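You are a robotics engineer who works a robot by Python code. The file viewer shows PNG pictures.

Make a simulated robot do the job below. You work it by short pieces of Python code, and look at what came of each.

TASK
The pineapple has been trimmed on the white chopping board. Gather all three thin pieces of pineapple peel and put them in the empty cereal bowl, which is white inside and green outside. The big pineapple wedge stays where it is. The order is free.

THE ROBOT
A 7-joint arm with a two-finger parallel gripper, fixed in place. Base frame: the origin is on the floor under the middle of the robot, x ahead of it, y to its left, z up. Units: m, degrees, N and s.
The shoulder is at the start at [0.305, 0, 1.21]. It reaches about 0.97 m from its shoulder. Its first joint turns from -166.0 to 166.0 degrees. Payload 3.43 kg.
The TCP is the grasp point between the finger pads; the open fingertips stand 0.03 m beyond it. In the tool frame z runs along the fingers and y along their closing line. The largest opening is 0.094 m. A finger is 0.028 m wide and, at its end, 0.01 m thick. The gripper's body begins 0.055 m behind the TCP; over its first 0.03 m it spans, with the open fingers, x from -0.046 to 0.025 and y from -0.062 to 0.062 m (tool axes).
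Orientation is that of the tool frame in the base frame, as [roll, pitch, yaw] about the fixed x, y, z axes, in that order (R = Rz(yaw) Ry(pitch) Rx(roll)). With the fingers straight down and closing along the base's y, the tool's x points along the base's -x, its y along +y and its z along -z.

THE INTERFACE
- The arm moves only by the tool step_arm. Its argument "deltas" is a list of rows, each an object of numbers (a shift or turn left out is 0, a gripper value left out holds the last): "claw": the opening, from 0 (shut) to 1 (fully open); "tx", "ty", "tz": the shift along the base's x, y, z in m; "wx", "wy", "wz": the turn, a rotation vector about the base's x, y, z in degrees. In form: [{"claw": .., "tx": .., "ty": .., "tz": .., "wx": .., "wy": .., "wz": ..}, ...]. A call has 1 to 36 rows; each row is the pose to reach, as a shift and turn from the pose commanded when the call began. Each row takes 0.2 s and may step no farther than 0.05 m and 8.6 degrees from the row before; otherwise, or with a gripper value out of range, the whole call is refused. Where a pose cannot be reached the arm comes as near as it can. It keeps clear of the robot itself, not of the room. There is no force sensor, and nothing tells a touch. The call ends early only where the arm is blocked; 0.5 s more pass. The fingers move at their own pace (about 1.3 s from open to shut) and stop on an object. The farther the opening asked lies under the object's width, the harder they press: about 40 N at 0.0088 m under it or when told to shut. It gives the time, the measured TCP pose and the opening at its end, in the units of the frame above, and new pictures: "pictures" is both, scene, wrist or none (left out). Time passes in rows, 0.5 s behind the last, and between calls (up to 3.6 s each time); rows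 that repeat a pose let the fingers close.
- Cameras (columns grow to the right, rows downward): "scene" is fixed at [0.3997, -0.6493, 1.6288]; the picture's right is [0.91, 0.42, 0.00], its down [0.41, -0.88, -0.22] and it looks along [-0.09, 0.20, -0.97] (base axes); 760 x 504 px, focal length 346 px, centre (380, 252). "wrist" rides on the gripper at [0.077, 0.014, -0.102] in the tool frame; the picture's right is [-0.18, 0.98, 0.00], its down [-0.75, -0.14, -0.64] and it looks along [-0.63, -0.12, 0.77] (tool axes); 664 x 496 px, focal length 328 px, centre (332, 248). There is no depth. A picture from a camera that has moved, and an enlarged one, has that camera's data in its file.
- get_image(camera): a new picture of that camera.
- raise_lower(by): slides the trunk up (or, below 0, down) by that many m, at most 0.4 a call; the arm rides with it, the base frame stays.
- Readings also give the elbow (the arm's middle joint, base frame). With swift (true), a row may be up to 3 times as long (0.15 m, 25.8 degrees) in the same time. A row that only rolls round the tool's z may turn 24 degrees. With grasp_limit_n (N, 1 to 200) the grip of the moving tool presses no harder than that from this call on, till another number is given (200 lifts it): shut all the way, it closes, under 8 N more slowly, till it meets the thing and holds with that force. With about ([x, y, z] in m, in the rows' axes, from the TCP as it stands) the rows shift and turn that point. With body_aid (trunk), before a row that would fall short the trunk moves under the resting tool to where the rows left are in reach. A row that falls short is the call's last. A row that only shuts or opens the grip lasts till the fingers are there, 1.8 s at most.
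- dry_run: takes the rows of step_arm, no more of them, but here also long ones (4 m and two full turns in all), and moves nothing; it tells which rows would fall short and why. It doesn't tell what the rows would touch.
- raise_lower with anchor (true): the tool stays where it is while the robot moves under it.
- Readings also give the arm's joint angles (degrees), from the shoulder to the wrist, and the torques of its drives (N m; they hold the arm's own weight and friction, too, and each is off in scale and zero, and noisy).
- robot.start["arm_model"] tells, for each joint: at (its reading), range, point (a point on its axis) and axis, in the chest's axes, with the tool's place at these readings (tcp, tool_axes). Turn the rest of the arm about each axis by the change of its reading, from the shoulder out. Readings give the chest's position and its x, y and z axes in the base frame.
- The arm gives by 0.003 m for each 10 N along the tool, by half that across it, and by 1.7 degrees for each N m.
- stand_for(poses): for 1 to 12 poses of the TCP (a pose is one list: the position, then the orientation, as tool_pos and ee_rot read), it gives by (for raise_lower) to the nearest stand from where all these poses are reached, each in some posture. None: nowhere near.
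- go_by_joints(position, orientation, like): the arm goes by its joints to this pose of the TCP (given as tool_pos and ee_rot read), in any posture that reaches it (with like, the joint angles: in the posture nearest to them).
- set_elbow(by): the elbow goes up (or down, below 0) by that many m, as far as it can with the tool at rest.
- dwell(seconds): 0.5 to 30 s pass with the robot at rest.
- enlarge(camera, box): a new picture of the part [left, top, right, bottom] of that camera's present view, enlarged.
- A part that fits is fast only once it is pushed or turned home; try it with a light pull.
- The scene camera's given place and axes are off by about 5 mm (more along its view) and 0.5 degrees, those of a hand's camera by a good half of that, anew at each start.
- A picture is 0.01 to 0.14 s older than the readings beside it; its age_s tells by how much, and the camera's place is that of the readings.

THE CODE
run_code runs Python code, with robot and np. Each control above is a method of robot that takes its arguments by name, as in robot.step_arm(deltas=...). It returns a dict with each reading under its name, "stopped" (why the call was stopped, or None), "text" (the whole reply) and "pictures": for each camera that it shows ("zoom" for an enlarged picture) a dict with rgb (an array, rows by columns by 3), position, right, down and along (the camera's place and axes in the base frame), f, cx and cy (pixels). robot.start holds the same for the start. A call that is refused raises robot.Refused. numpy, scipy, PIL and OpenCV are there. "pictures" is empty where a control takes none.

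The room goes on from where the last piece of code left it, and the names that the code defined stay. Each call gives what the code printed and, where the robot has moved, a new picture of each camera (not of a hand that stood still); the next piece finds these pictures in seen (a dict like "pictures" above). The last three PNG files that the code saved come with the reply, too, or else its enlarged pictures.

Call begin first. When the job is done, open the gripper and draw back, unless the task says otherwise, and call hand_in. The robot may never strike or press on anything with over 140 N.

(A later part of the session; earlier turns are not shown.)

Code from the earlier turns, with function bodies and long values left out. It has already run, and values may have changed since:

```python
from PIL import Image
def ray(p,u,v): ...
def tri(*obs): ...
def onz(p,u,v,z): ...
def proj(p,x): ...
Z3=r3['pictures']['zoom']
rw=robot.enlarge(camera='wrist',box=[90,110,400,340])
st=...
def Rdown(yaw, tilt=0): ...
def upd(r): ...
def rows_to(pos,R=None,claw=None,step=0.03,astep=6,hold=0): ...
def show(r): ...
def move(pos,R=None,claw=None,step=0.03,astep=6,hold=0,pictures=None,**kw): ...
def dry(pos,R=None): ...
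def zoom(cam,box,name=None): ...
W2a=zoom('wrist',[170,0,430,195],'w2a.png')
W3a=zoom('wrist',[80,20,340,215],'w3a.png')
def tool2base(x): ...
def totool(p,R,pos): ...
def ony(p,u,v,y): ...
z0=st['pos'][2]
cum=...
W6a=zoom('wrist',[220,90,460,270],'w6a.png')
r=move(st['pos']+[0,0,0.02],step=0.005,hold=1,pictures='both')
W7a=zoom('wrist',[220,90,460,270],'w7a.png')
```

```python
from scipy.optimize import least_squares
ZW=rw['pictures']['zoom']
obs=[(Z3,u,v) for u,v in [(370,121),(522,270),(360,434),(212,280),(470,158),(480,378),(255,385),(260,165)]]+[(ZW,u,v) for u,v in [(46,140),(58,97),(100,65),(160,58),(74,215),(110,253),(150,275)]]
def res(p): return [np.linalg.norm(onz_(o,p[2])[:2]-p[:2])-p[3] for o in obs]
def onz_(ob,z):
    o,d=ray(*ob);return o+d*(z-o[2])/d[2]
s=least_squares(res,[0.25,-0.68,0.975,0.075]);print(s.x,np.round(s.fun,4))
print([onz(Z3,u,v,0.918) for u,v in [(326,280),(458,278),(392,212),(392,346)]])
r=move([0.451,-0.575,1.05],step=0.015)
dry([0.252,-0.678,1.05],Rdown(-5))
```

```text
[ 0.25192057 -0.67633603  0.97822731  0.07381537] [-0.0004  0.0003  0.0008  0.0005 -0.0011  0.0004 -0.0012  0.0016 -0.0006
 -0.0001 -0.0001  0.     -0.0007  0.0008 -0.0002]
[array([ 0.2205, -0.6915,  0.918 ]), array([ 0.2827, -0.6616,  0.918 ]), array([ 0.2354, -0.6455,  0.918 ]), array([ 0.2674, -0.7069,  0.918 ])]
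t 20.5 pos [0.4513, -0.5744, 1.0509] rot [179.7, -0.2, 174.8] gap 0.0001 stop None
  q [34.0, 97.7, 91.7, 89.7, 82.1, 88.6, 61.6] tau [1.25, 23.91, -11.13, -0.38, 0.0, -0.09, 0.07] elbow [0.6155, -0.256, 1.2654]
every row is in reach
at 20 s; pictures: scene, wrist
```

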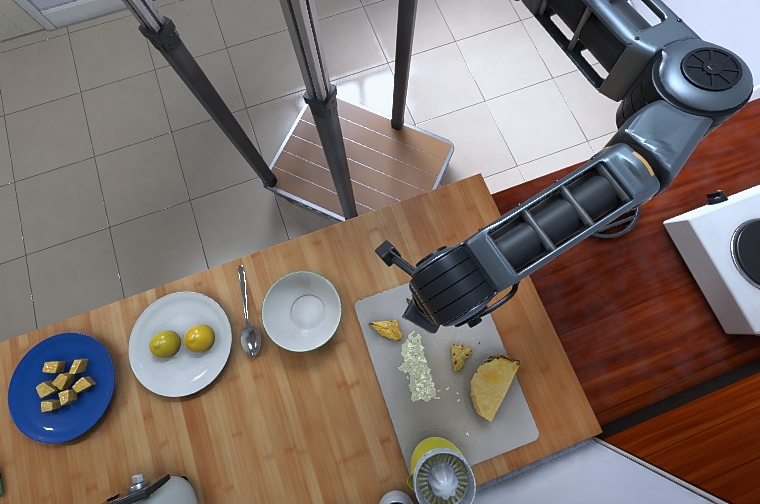

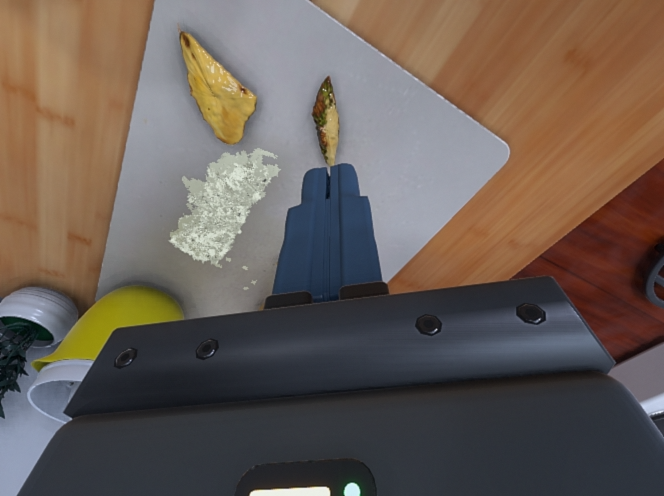

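```python
r=move([0.40,-0.575,0.985],Rdown(-5),claw=1.0,step=0.02,hold=3,pictures='both');V1=r['pictures']['wrist']
c=proj(V1,[0.452,-0.573,0.92]);print(c)
V1a=zoom('wrist',[int(c[0]-60),int(c[1]-50),int(c[0]+60),int(c[1]+40)],'v1a.png')
dry([0.452,-0.52,1.0],Rdown(-90))
```

```text
t 22.1 pos [0.3993, -0.5747, 0.9846] rot [179.6, 0.4, 174.9] gap 0.0937 stop None
  q [38.0, 91.7, 95.4, 92.7, 88.8, 84.9, 54.6] tau [0.56, 23.33, -10.84, 0.24, 0.02, -0.22, 0.13] elbow [0.5994, -0.2797, 1.2231]
[356.3 235.5]
every row is in reach
at 22 s; pictures: scene, wrist, v1a.png
```

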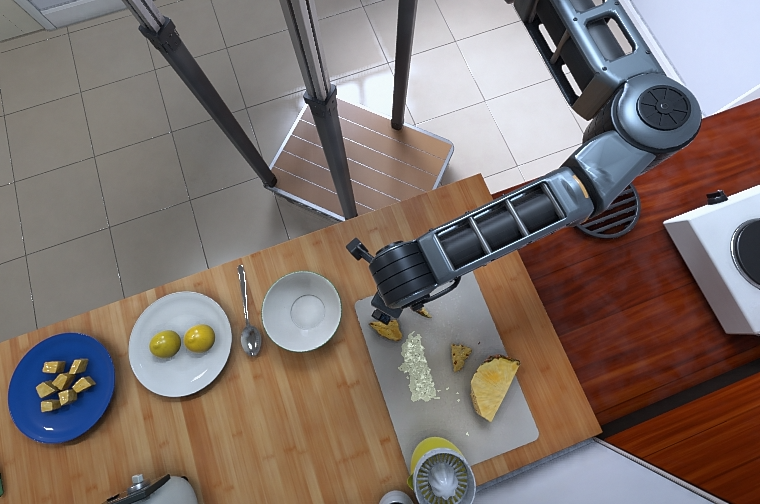

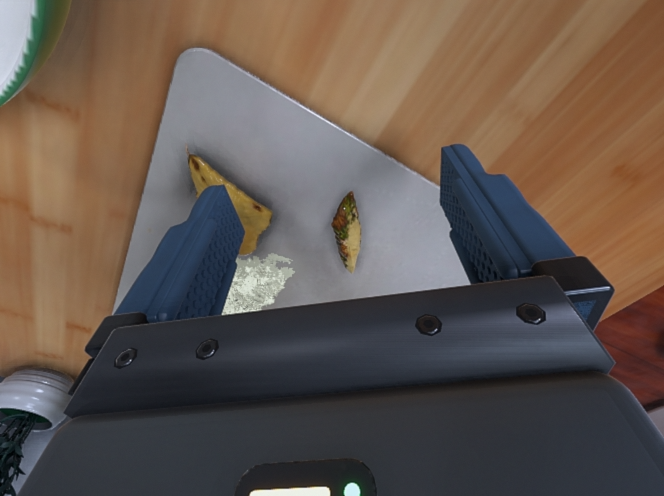

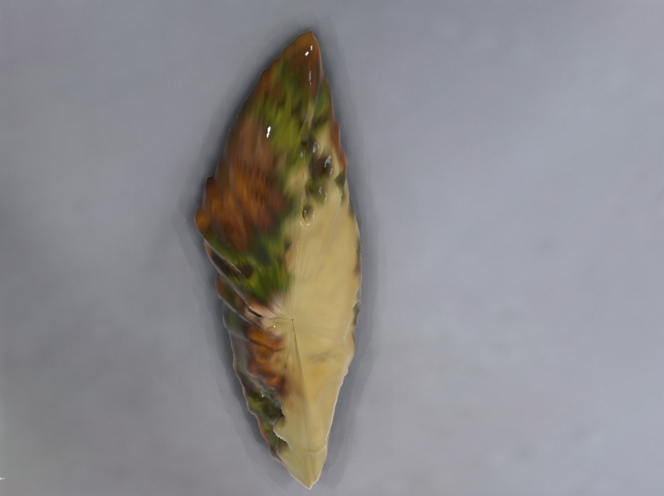

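```python
Rt=Rdown(-90,-25);print(Rt.as_matrix().round(2), Rt.apply([0.077,0.014,-0.102]))
dry([0.44,-0.48,0.99],Rt)
```

```text
[[-0.    1.    0.  ]
 [ 0.91  0.   -0.42]
 [-0.42  0.   -0.91]] [0.014      0.11289276 0.05990179]
every row is in reach
at 22 s; pictures: scene, wrist
```

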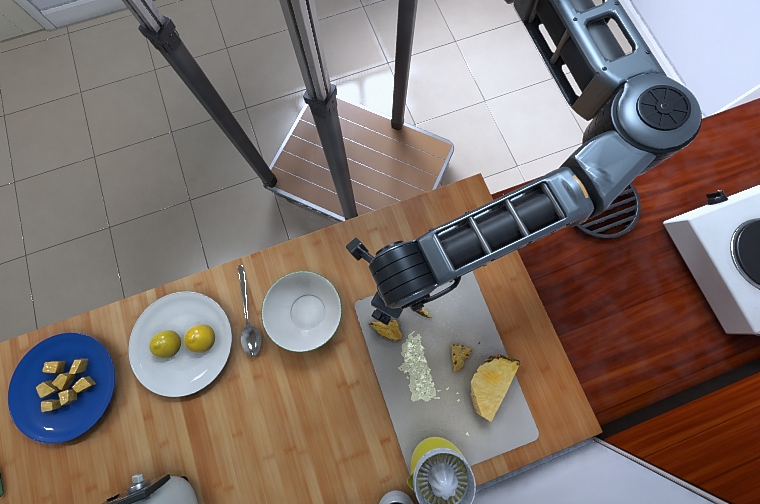

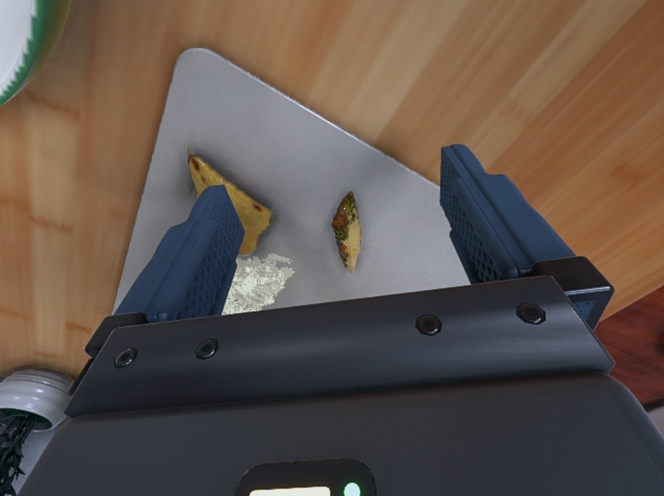

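```python
r=move([0.44,-0.48,0.995],Rt,hold=2,pictures='both');V2=r['pictures']['wrist']
def zat(p,x,w=60,name=None):
    c=proj(p,x);h=w*0.75
    return zoom('wrist',[int(max(0,c[0]-w)),int(max(0,c[1]-h)),int(min(664,c[0]+w)),int(min(496,c[1]+h))],name)
V2a=zat(V2,[0.452,-0.573,0.92],70,'v2a.png')
V2b=zat(V2,[0.415,-0.64,0.92],55,'v2b.png')
```

```text
t 26.3 pos [0.442, -0.4813, 0.9936] rot [-179.5, 24.6, 90.5] gap 0.0937 stop None
  q [15.0, 97.4, 100.5, 125.5, 111.0, 62.1, 122.5] tau [0.16, 18.87, -10.05, 1.05, 0.33, -0.52, 0.04] elbow [0.6801, -0.1392, 1.2607]
at 26 s; pictures: scene, wrist, v2a.png, v2b.png
```

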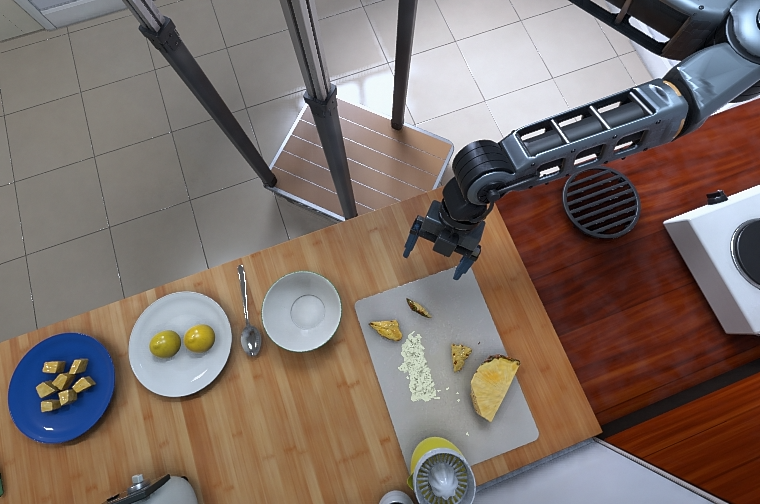

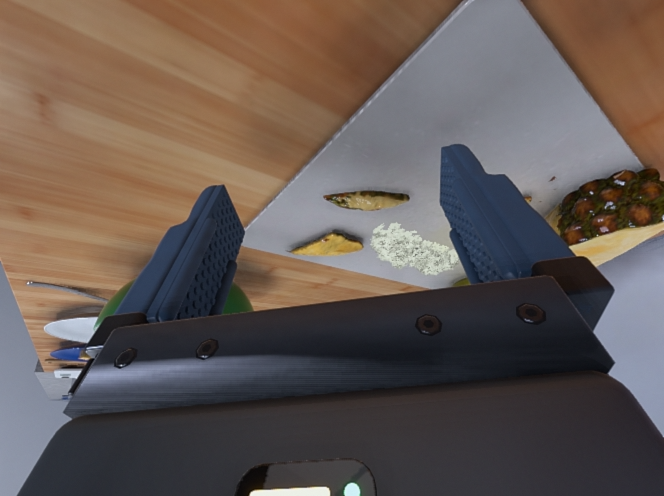

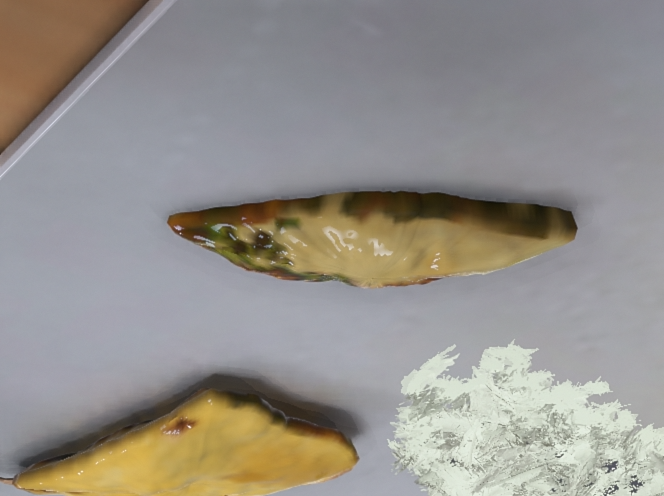

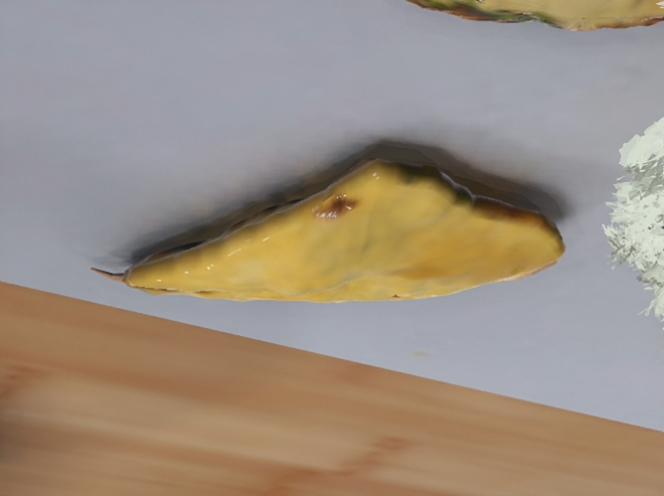

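```python
print('A tip',tri((V1a,311,32),(V2a,168,219)))
print('A end top',tri((V1a,309,489),(V2a,575,238)))
print('A ctr',tri((V1a,292,319),(V2a,375,283)))
print('A eye',tri((V1a,326,166),(V2a,262,239)))
print('B tip',tri((W2a,108,28),(W3a,58,108),(V2b,124,278)))
print('B eye',tri((W2a,274,220),(W3a,234,271),(V2b,336,207)))
print('B corner',tri((W2a,308,242),(W3a,276,291),(V2b,378,159)))
print([onz(V2a,u,v,0.9146).tolist() for u,v in [(240,204),(330,193),(400,191),(470,198),(570,210)]])
r=move([0.53,-0.50,1.0],Rt,hold=2,pictures='both');V3=r['pictures']['wrist']
V3c=zat(V3,[0.562,-0.628,0.92],55,'v3c.png')
```

```text
A tip (array([ 0.4258, -0.5693,  0.9114]), [0.0012, 0.0012])
A end top (array([ 0.4897, -0.5849,  0.9162]), [0.001, 0.001])
A ctr (array([ 0.4566, -0.5795,  0.9221]), [0.0014, 0.0014])
A eye (array([ 0.4402, -0.5712,  0.9164]), [0.0012, 0.0012])
B tip (array([ 0.377 , -0.6482,  0.9153]), [0.0007, 0.0014, 0.0018])
B eye (array([ 0.4162, -0.6249,  0.9198]), [0.0007, 0.0016, 0.0016])
B corner (array([ 0.4235, -0.6193,  0.9157]), [0.0008, 0.0013, 0.0018])
[[0.4387, -0.5649, 0.9146], [0.4526, -0.5657, 0.9146], [0.4633, -0.568, 0.9146], [0.4739, -0.5728, 0.9146], [0.4897, -0.5804, 0.9146]]
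t 27.6 pos [0.5288, -0.4992, 0.9992] rot [179.9, 25.3, 89.7] gap 0.0937 stop None
  q [9.1, 97.4, 100.1, 116.5, 104.5, 57.7, 139.1] tau [1.33, 20.61, -10.77, 0.4, 0.46, -0.49, 0.05] elbow [0.6942, -0.1035, 1.2595]
at 28 s; pictures: scene, wrist, v3c.png
```

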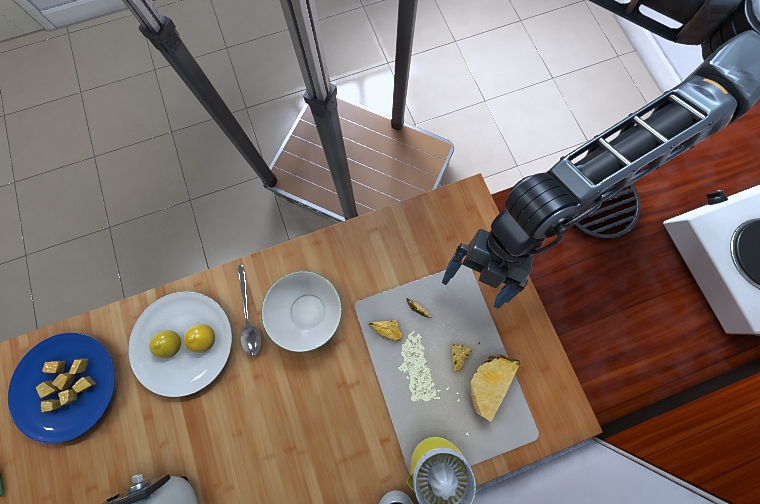

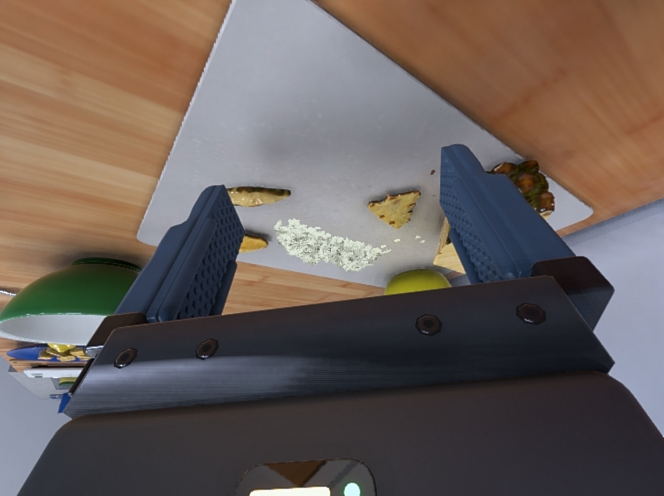

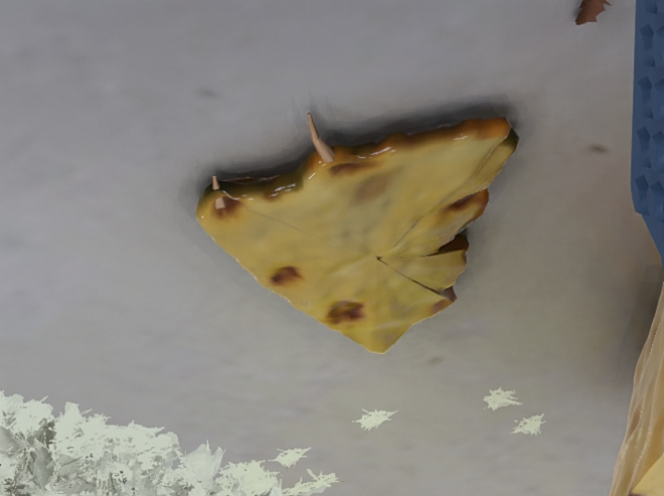

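```python
r=move([0.44,-0.58,1.04],Rdown(0),hold=0)
Rt2=Rdown(76,-25);dry([0.44,-0.66,1.0],Rt2)
print(Rt2.apply([0.077,0.014,-0.102])+[0.44,-0.66,1.0])
```

```text
t 31.2 pos [0.4384, -0.5806, 1.0411] rot [180.0, -0.1, -179.7] gap 0.0937 stop None
  q [35.7, 99.2, 95.8, 89.4, 80.7, 84.3, 55.5] tau [0.49, 22.77, -10.49, -0.91, 0.13, -0.11, 0.05] elbow [0.6063, -0.2634, 1.2774]
every row is in reach
[ 0.39910463 -0.76615246  1.05990179]
at 31 s; pictures: scene, wrist
```

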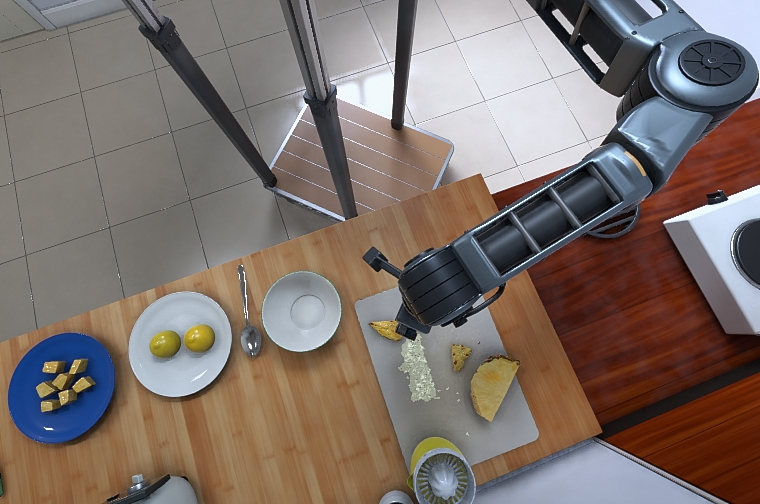

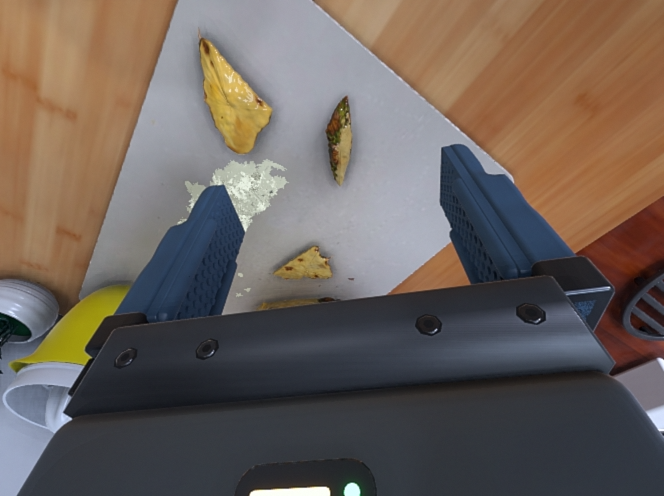

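```python
V4=seen['wrist'];V4a=zat(V4,[0.456,-0.577,0.92],70)
r=move([0.44,-0.66,1.01],Rt2,hold=2,pictures='both');V5=r['pictures']['wrist']
V5a=zat(V5,[0.456,-0.577,0.92],65,'v5a.png')
V5b=zat(V5,[0.412,-0.64,0.92],80,'v5b.png')
Image.fromarray(V4a['rgb']).save('v4a.png')
```

```text
t 34.5 pos [0.4413, -0.6599, 1.0092] rot [179.8, 25.3, -104.5] gap 0.0937 stop None
  q [67.0, 93.7, 109.6, 32.3, 74.3, 107.8, 7.2] tau [0.67, 30.67, -4.09, -1.81, 0.2, 0.23, 0.0] elbow [0.4299, -0.3869, 1.2282]
at 35 s; pictures: scene, wrist, v5a.png, v5b.png, v4a.png
```

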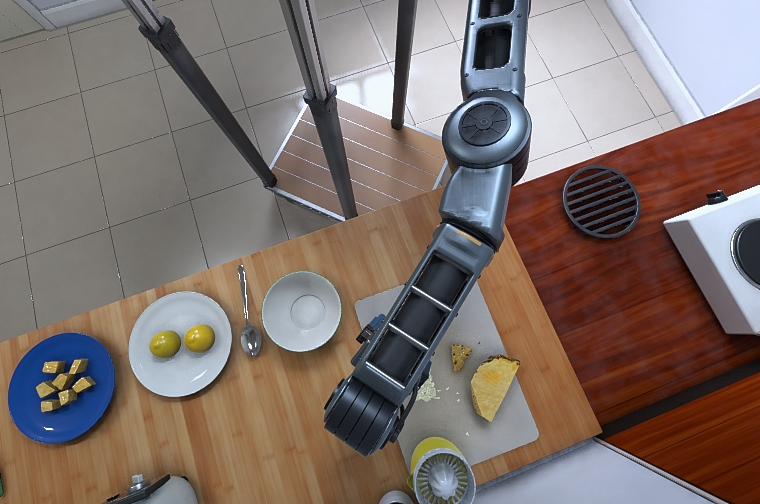

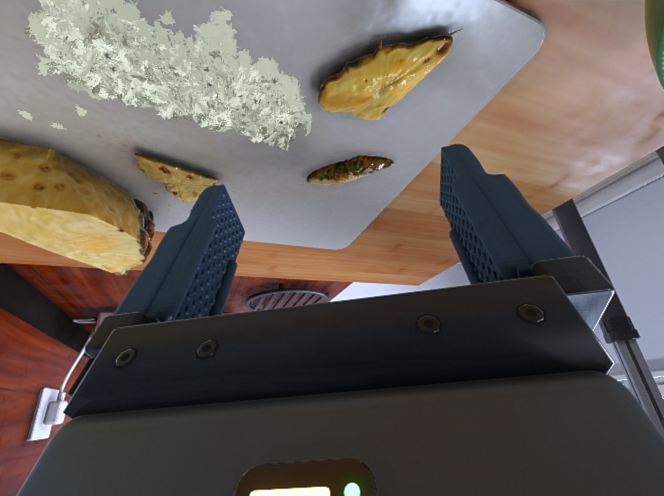

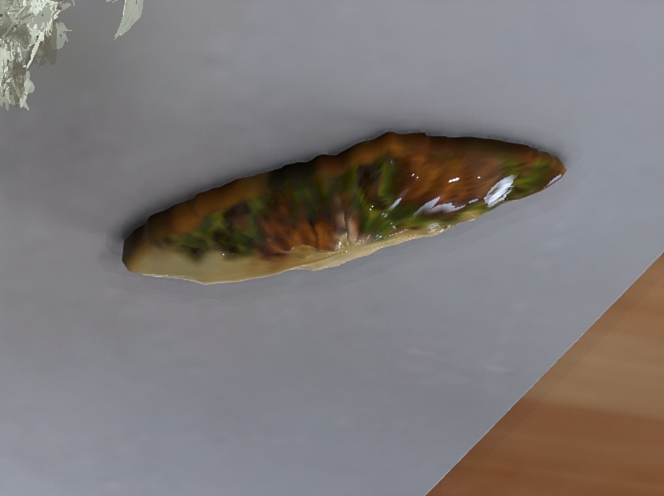

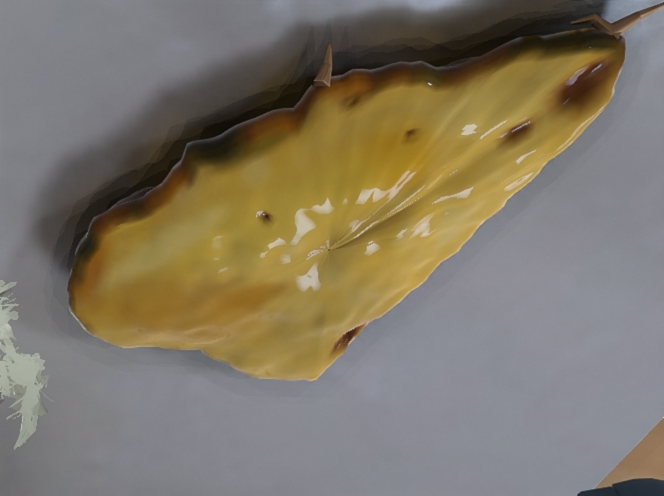

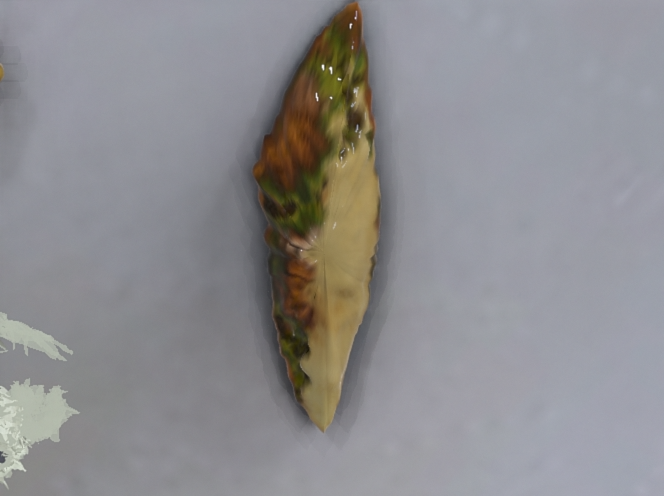

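```python
import cv2
a=cv2.cvtColor(W6a['rgb'],cv2.COLOR_RGB2GRAY).astype(np.float32);b=cv2.cvtColor(W7a['rgb'],cv2.COLOR_RGB2GRAY).astype(np.float32)
for (y0,y1,x0,x1) in [(150,230,290,345),(230,330,275,340),(340,430,295,345)]:
    t=a[y0:y1,x0:x1];m=cv2.matchTemplate(b[y0-8:y1+8,x0-8:x1+8],t,cv2.TM_CCOEFF_NORMED);print(np.unravel_index(m.argmax(),m.shape),m.max())
print('A tip',tri((V1a,311,32),(V2a,168,219),(V5a,566,170),(V4a,355,3)))
print('A end top',tri((V1a,309,489),(V2a,575,238),(V5a,128,270),(V4a,323,432)))
print('A ctr',tri((V1a,292,319),(V2a,375,283),(V5a,332,256),(V4a,323,256)))
print('B spot',tri((W2a,164,265),(W3a,139,314),(V5b,263,215)))
print('B tip',tri((W2a,108,28),(W3a,58,108),(V5b,620,40),(V2b,124,278)))
print('B corner',tri((W2a,308,242),(W3a,276,291),(V2b,378,159),(V5b,315,379)))
r=move([0.45,-0.60,1.03],Rdown(-3),hold=0)
r=move([0.456,-0.578,0.965],Rdown(-3),claw=0.4,step=0.015,hold=3,pictures='both')
V6a=zoom('wrist',[220,90,460,270],'v6a.png')
```

```text
(np.int64(8), np.int64(8)) 0.98529035
(np.int64(8), np.int64(8)) 0.97120076
(np.int64(8), np.int64(8)) 0.85716325
A tip (array([ 0.4242, -0.5686,  0.9125]), [0.0003, 0.0026, 0.0021, 0.0002])
A end top (array([ 0.4878, -0.5839,  0.9168]), [0.0004, 0.0025, 0.002, 0.0005])
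A ctr (array([ 0.4559, -0.579 ,  0.9223]), [0.0009, 0.002, 0.0004, 0.0007])
B spot (array([ 0.419 , -0.6511,  0.9232]), [0.001, 0.0003, 0.0011])
B tip (array([ 0.3764, -0.6481,  0.9156]), [0.0006, 0.0008, 0.0018, 0.0024])
B corner (array([ 0.4226, -0.6183,  0.917 ]), [0.0001, 0.0009, 0.0028, 0.0022])
t 37.7 pos [0.4492, -0.5998, 1.0295] rot [-179.7, -0.1, 177.3] gap 0.0937 stop None
  q [37.3, 98.0, 96.7, 84.8, 81.6, 83.8, 61.5] tau [0.83, 24.28, -10.81, -0.08, 0.06, -0.28, -0.03] elbow [0.6025, -0.27, 1.2693]
t 39.9 pos [0.459, -0.5764, 0.9662] rot [179.7, -0.1, 176.7] gap 0.0686 stop None
  q [34.6, 93.8, 100.7, 88.9, 85.8, 79.6, 60.4] tau [0.89, 23.99, -11.04, 0.14, -0.03, -0.1, 0.05] elbow [0.6175, -0.2598, 1.2352]
at 40 s; pictures: scene, wrist, v6a.png
```

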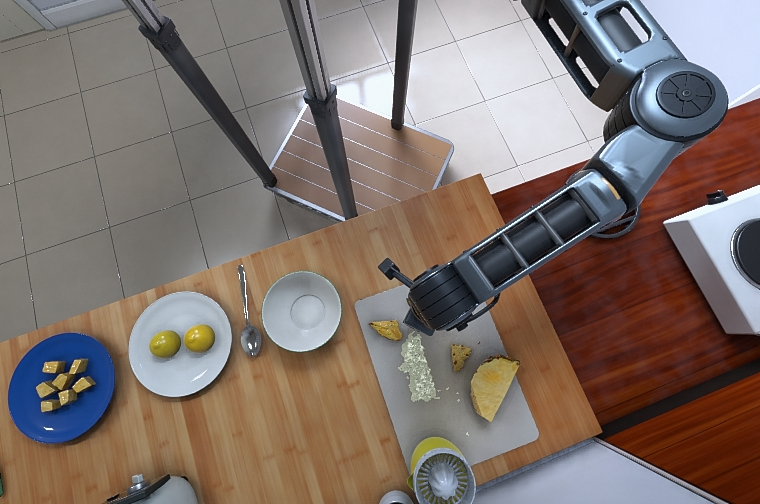

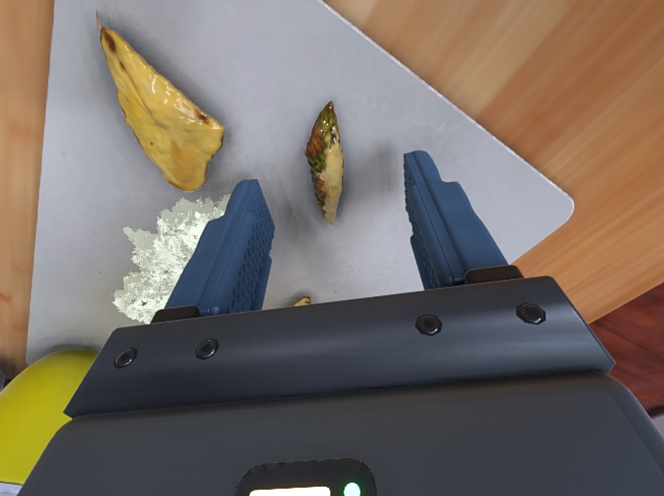

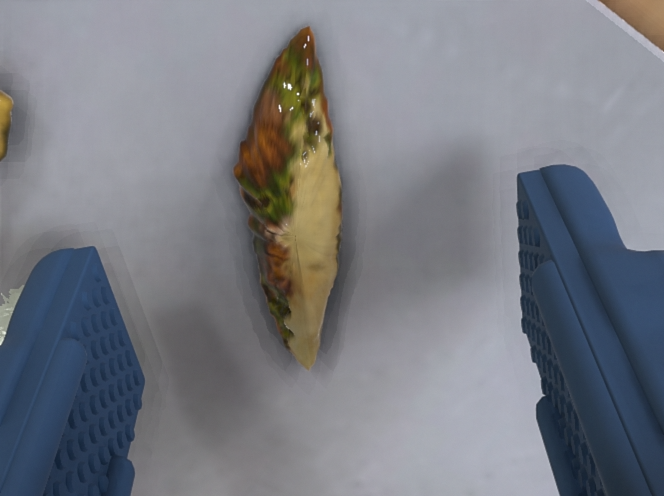

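```python
def nudge(dx=0,dy=0,dz=0,n=2,**kw):
    r=robot.step_arm(deltas=[{'tx':float(dx),'ty':float(dy),'tz':float(dz)}]*n,**kw);upd(r);return r
def touch(maxn=10,step=0.0007):
    base=np.mean([robot.dwell(seconds=0.5)['joint torques'][1] for _ in range(2)])
    zprev=st['pos'][2];z0=zprev
    for i in range(maxn):
        r=nudge(dz=-step);z=r['tool_pos'][2]
        print(round(z0-step*(i+1),4),r['tool_pos'],r['ee_rot'],r['joint torques'])
        if r['joint torques'][1]<base-2.0 or (z<0.9452 and zprev-z<0.0002): break
        zprev=z
r=robot.dwell(seconds=2.5);upd(r);show(r)
r=move([0.456,-0.578,0.9485],Rdown(-3),step=0.006,hold=1)
touch()
V7a=zoom('wrist',[220,90,460,270],'v7a.png')
```

```text
t 44.0 pos [0.4588, -0.5765, 0.9661] rot [179.9, 0.3, 176.9] gap 0.0418 stop None
  q [34.6, 93.9, 100.8, 89.0, 86.0, 79.6, 60.3] tau [-0.17, 24.42, -11.1, 0.15, -0.05, -0.11, 0.04] elbow [0.6172, -0.2596, 1.2357]
t 45.5 pos [0.4544, -0.5794, 0.9487] rot [179.7, -0.7, 176.9] gap 0.0386 stop None
  q [35.3, 92.2, 101.6, 88.0, 86.7, 78.4, 60.5] tau [0.65, 24.27, -10.34, 0.48, 0.03, -0.26, 0.13] elbow [0.6131, -0.2617, 1.2249]
0.948 [0.4541, -0.5776, 0.9475] [-179.8, -0.5, 176.8] [0.41, 23.91, -10.67, 0.11, 0.12, -0.19, 0.03]
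0.9473 [0.454, -0.5778, 0.947] [-179.8, -0.5, 176.8] [0.93, 24.01, -10.38, 0.26, 0.1, -0.15, 0.03]
0.9466 [0.454, -0.5778, 0.947] [-179.8, -0.5, 176.8] [0.46, 24.48, -10.67, -0.07, 0.04, -0.25, -0.01]
0.9459 [0.4555, -0.5797, 0.9456] [-179.8, -0.5, 176.8] [0.74, 24.03, -10.93, -0.07, 0.06, -0.28, 0.09]
0.9452 [0.4552, -0.5796, 0.9466] [-179.8, -0.5, 176.8] [0.7, 24.75, -9.82, -0.34, 0.06, -0.26, 0.03]
0.9445 [0.4544, -0.5788, 0.9457] [-179.8, -0.5, 176.8] [0.58, 24.1, -10.71, -0.01, 0.09, -0.2, 0.11]
0.9438 [0.454, -0.5784, 0.9444] [-179.9, -0.5, 176.8] [1.36, 24.53, -10.27, 0.01, -0.01, -0.27, 0.09]
0.9431 [0.4541, -0.5784, 0.9444] [180.0, -0.6, 176.9] [-0.15, 23.13, -9.79, -0.71, 0.15, 0.12, 0.12]
at 51 s; pictures: scene, wrist, v7a.png
```

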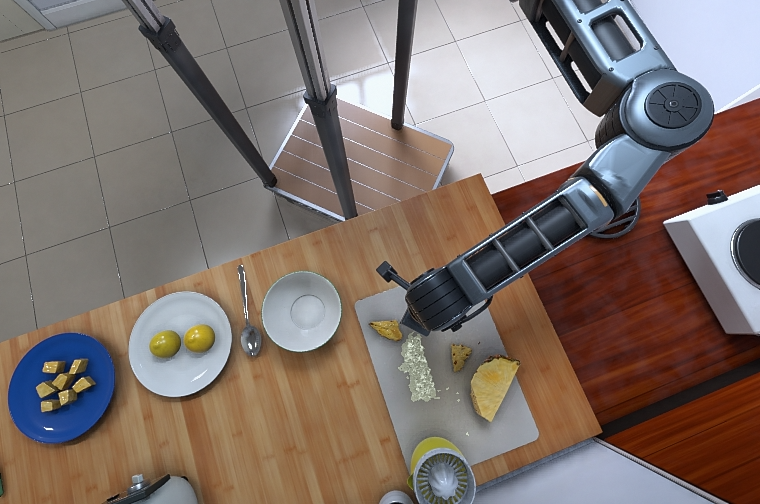

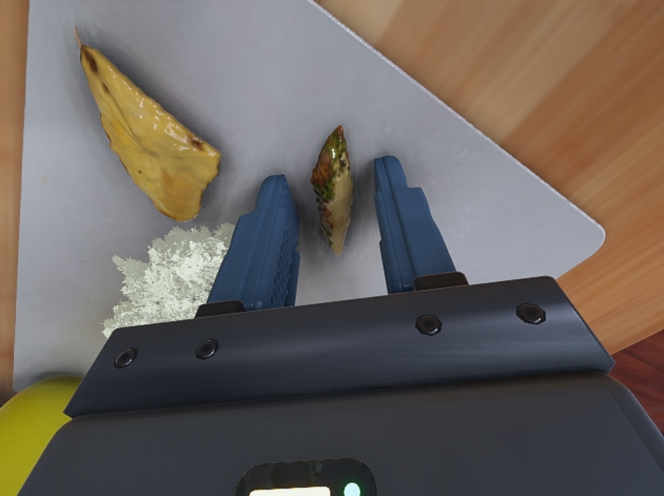

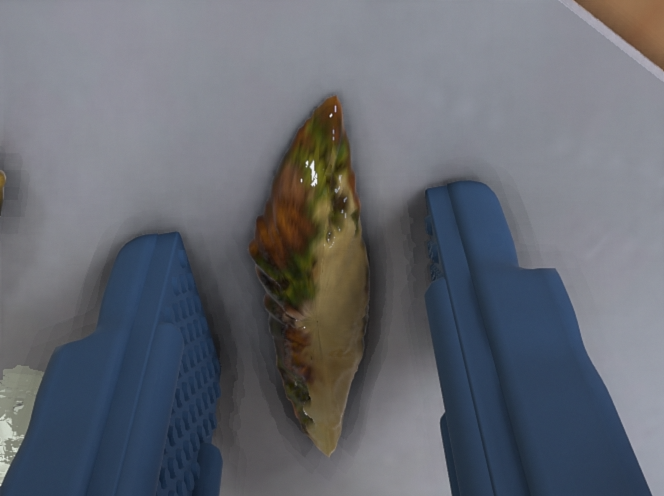

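```python
r=robot.step_arm(deltas=[{'claw':0.0}]*6,grasp_limit_n=6);upd(r);show(r)
r=robot.dwell(seconds=1.5);upd(r);show(r)
V8a=zoom('wrist',[220,90,460,270],'v8a.png')
r=robot.step_arm(deltas=[{'tz':0.002*i} for i in range(1,7)]);upd(r);show(r)
V9a=zoom('wrist',[220,90,460,270],'v9a.png')
for i in range(3):
    r=robot.dwell(seconds=2);print(r['finger_gap'])
V10a=zoom('wrist',[220,90,460,270],'v10a.png')
```

```text
t 53.5 pos [0.4539, -0.5785, 0.9443] rot [179.9, 0.0, 176.8] gap 0.0169 stop None
  q [35.3, 92.1, 102.1, 88.2, 87.5, 78.0, 60.1] tau [-0.6, 23.3, -9.37, -0.12, 0.15, 0.06, -0.03] elbow [0.6096, -0.2631, 1.2231]
t 55.0 pos [0.4539, -0.5784, 0.9443] rot [179.9, 0.0, 176.8] gap 0.0169 stop None
  q [35.3, 92.1, 102.1, 88.2, 87.5, 78.0, 60.1] tau [0.24, 23.36, -8.98, -0.09, 0.05, 0.21, 0.02] elbow [0.6139, -0.2633, 1.2268]
t 56.5 pos [0.4538, -0.5802, 0.9571] rot [-180.0, -0.1, 176.9] gap 0.0172 stop None
  q [35.2, 92.9, 101.3, 88.5, 86.7, 78.7, 60.0] tau [0.34, 24.2, -10.42, 0.1, 0.04, -0.12, 0.05] elbow [0.611, -0.2637, 1.2279]
0.0172
0.0172
0.0172
at 63 s; pictures: scene, wrist, v8a.png, v9a.png, v10a.png
```

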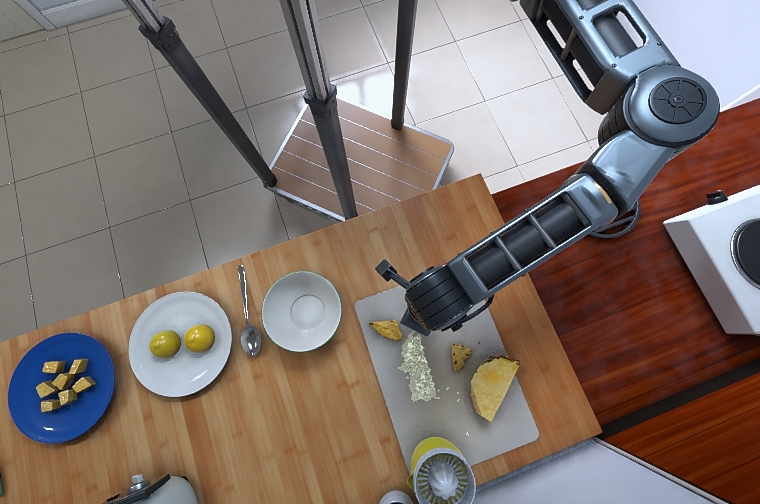

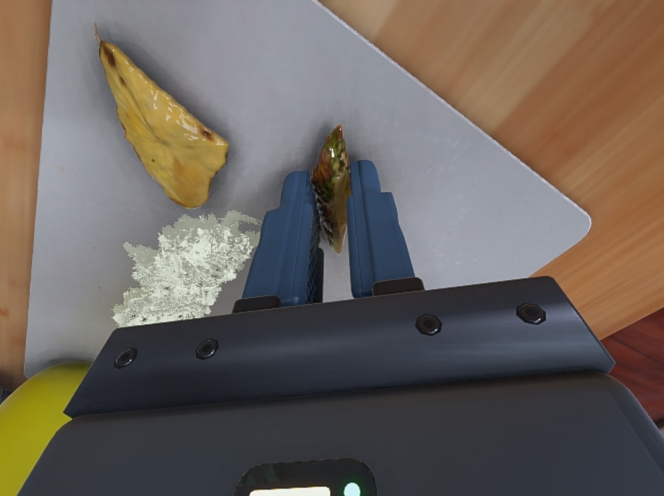

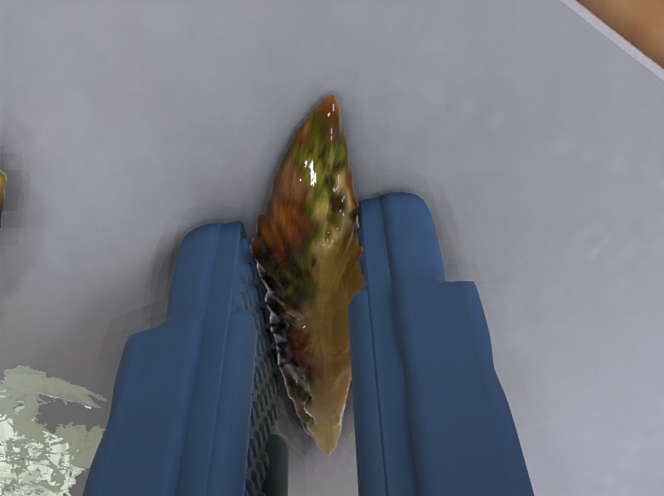

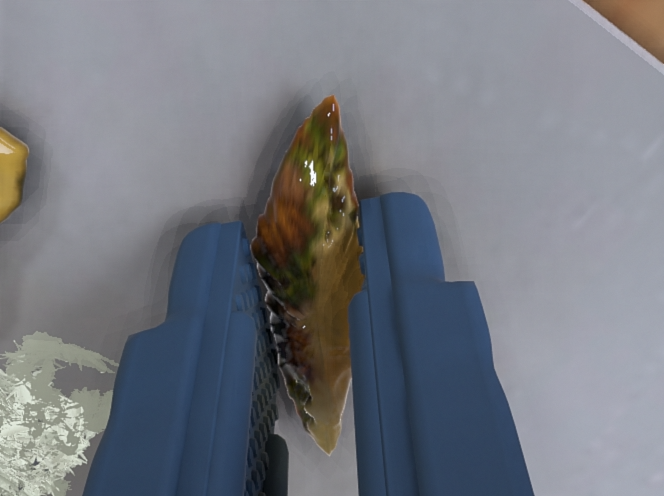

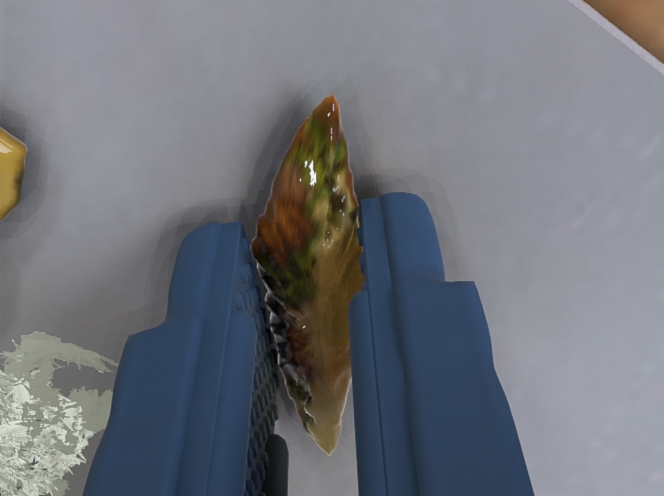

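```python
r=robot.step_arm(deltas=[{'tz':0.012},{'tz':0.012},{'tz':0.0},{'tz':0.0},{'tz':0.006,'ty':0.012},{'tz':0.006,'ty':0.012},{'tz':0.006},{'tz':0.006}]);upd(r);show(r)
V11a=zoom('wrist',[220,90,460,270],'v11a.png')
```

```text
t 64.3 pos [0.4555, -0.5793, 0.9605] rot [179.7, -0.3, 176.9] gap 0.0172 stop None
  q [35.1, 93.3, 101.0, 88.5, 86.1, 79.1, 60.2] tau [0.35, 25.05, -10.72, 0.14, 0.11, -0.26, 0.0] elbow [0.6116, -0.2614, 1.233]
at 64 s; pictures: scene, wrist, v11a.png
```

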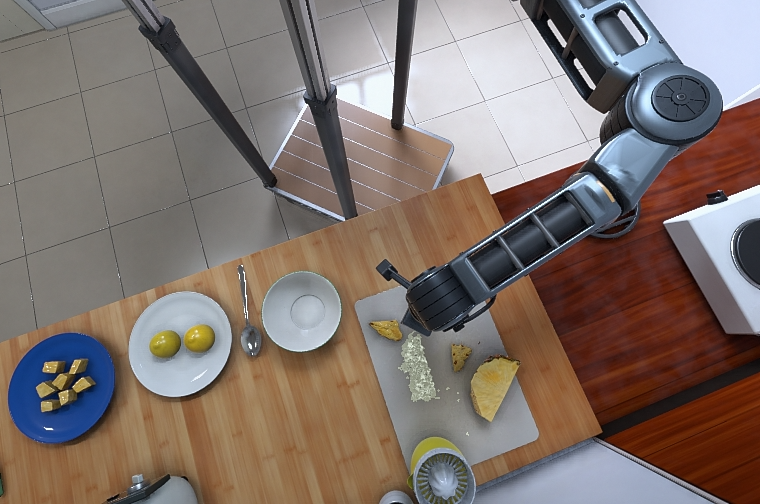

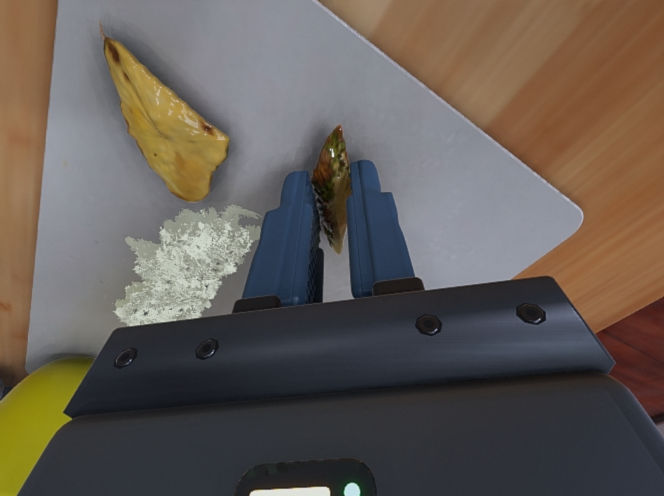

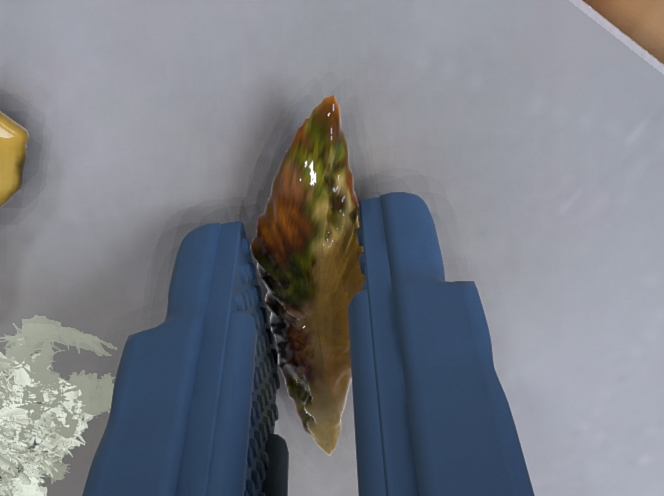

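```python
def smooth(pos,R=None,vmax=0.012,claw=None,nmin=6,amax=5,**kw):
    d=np.array(pos)-st['pos'];rv=np.zeros(3) if R is None else (R*st['R'].inv()).as_rotvec(degrees=True)
    n=int(min(35,max(nmin,np.ceil(1.57*max(np.linalg.norm(d)/vmax,np.linalg.norm(rv)/amax)))))
    rows=[]
    for i in range(1,n+1):
        f=0.5-0.5*np.cos(np.pi*i/n)
        row={k:float(v*f) for k,v in zip(('tx','ty','tz','wx','wy','wz'),list(d)+list(rv))}
        if claw is not None: row['claw']=float(claw)
        rows.append(row)
    rows.append(rows[-1])
    r=robot.step_arm(deltas=rows,**kw);upd(r);show(r);return r
r=smooth([0.41,-0.59,1.032],vmax=0.008)
if r['finger_gap']>0.012:
    r=smooth([0.253,-0.667,1.03],vmax=0.012,pictures='both')
```

```text
t 68.0 pos [0.4087, -0.5896, 1.032] rot [179.8, -0.2, 176.9] gap 0.0172 stop None
  q [39.0, 98.5, 96.4, 88.7, 81.2, 83.8, 56.3] tau [0.76, 24.16, -11.12, -1.12, 0.02, -0.1, 0.11] elbow [0.5903, -0.282, 1.2715]
t 73.6 pos [0.2539, -0.6679, 1.0319] rot [179.8, -0.2, 176.9] gap 0.0172 stop None
  q [62.1, 96.8, 97.3, 69.8, 80.9, 85.5, 52.0] tau [0.64, 27.36, -10.35, -0.58, 0.01, -0.11, 0.1] elbow [0.4598, -0.3719, 1.2591]
at 74 s; pictures: scene, wrist
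```

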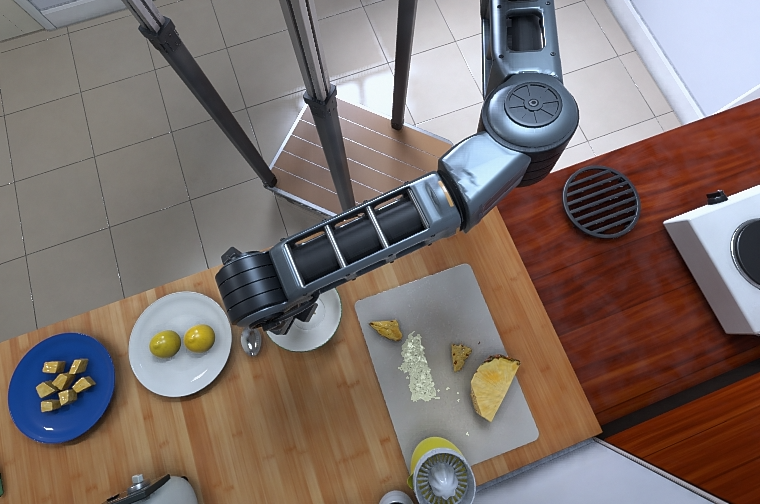

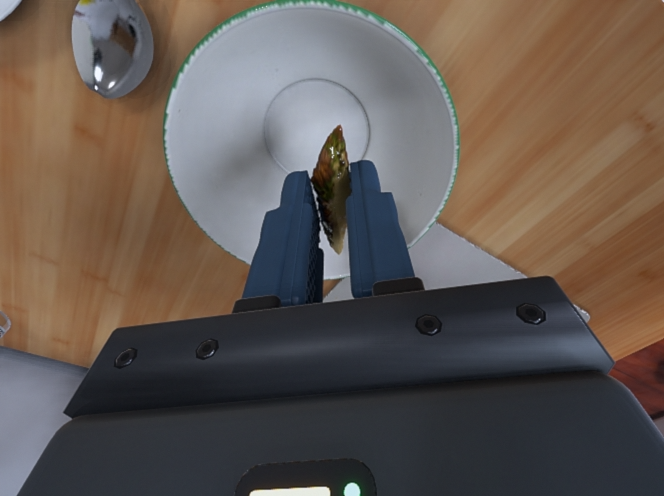

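```python
WB=r['pictures']['wrist']
obs=[(Z3,u,v) for u,v in [(326,280),(458,278),(392,212),(392,346)]]+[(WB,u,v) for u,v in [(264,130),(316,78),(370,130),(280,93),(355,93)]]
s=least_squares(res,[0.25,-0.68,0.92,0.034]);print('floor',s.x,np.round(s.fun,4))
obs=[(Z3,u,v) for u,v in [(370,121),(522,270),(360,434),(212,280)]]+[(WB,u,v) for u,v in [(164,130),(300,1),(460,150),(437,222),(200,228),(200,40),(420,45)]]
s2=least_squares(res,[0.25,-0.68,0.975,0.074]);print('rim',s2.x,np.round(s2.fun,4))
zf=max(s.x[2],0.914)
r=smooth([0.252,-0.668,zf+0.03+0.008],vmax=0.008,pictures='both')
```

```text
floor [ 0.25235326 -0.67598189  0.92249175  0.0343628 ] [-0.0001 -0.0001  0.      0.0001  0.0002 -0.0001 -0.0003 -0.0003  0.0005]
rim [ 0.25267661 -0.67634168  0.98052044  0.07388752] [-0.0005 -0.0002  0.0003  0.0003 -0.0006 -0.0004 -0.0004  0.0007 -0.0003
  0.0007  0.0005]
t 76.9 pos [0.2516, -0.6663, 0.9598] rot [179.8, -0.3, 176.9] gap 0.0172 stop None
  q [62.7, 91.6, 100.5, 69.3, 84.6, 80.7, 51.7] tau [0.89, 27.42, -10.06, 0.01, 0.05, -0.21, 0.04] elbow [0.455, -0.3764, 1.2195]
at 77 s; pictures: scene, wrist
```

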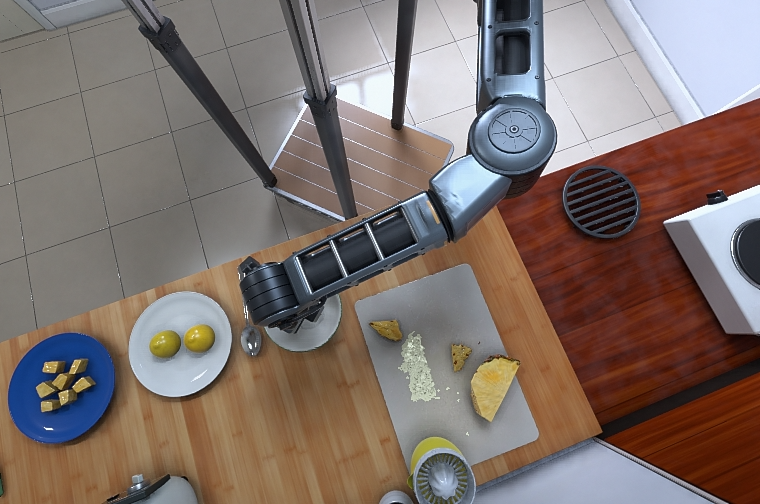

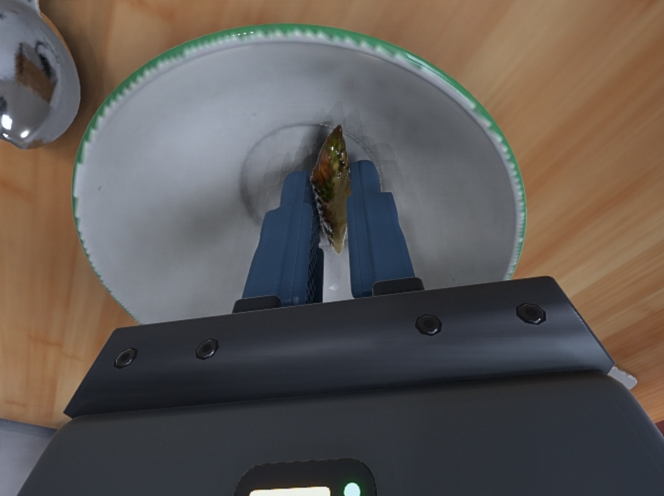

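```python
r=robot.step_arm(deltas=[{'claw':0.31}]*5);upd(r);show(r)
r=smooth([0.252,-0.668,1.04],vmax=0.015,pictures='wrist');Image.fromarray(r['pictures']['wrist']['rgb']).save('bowl1.png')
r=smooth([0.42,-0.6385,1.04],Rdown(3),vmax=0.03,claw=0.64,grasp_limit_n=30)
r=smooth([0.42,-0.6385,0.968],Rdown(3),vmax=0.02,pictures='both')
B1=zoom('wrist',[200,70,480,280],'b1.png')
```

```text
t 78.5 pos [0.2501, -0.6656, 0.9611] rot [179.7, -0.3, 176.9] gap 0.0292 stop None
  q [62.7, 91.6, 100.5, 69.3, 84.5, 80.7, 51.7] tau [0.64, 27.21, -9.63, 0.38, 0.09, -0.19, -0.01] elbow [0.455, -0.3764, 1.2195]
t 80.6 pos [0.2528, -0.6692, 1.0392] rot [179.7, -0.3, 176.9] gap 0.0292 stop None
  q [62.5, 97.2, 96.9, 68.9, 80.5, 86.2, 52.5] tau [0.42, 26.71, -9.92, -0.26, -0.09, -0.09, -0.01] elbow [0.4561, -0.3729, 1.2621]
t 82.7 pos [0.4207, -0.6375, 1.0387] rot [-179.7, -0.1, -177.0] gap 0.0601 stop None
  q [44.5, 97.9, 96.7, 76.2, 80.9, 85.1, 57.2] tau [1.11, 25.58, -9.9, -0.85, 0.02, -0.1, 0.08] elbow [0.565, -0.3071, 1.2695]
t 84.3 pos [0.4192, -0.6407, 0.9682] rot [179.7, 0.0, -177.1] gap 0.0601 stop None
  q [45.5, 92.7, 100.4, 75.1, 84.5, 81.0, 57.2] tau [1.03, 26.29, -9.92, -0.02, 0.06, -0.23, 0.07] elbow [0.56, -0.3163, 1.2273]
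at 84 s; pictures: scene, wrist, bowl1.png, b1.png
```

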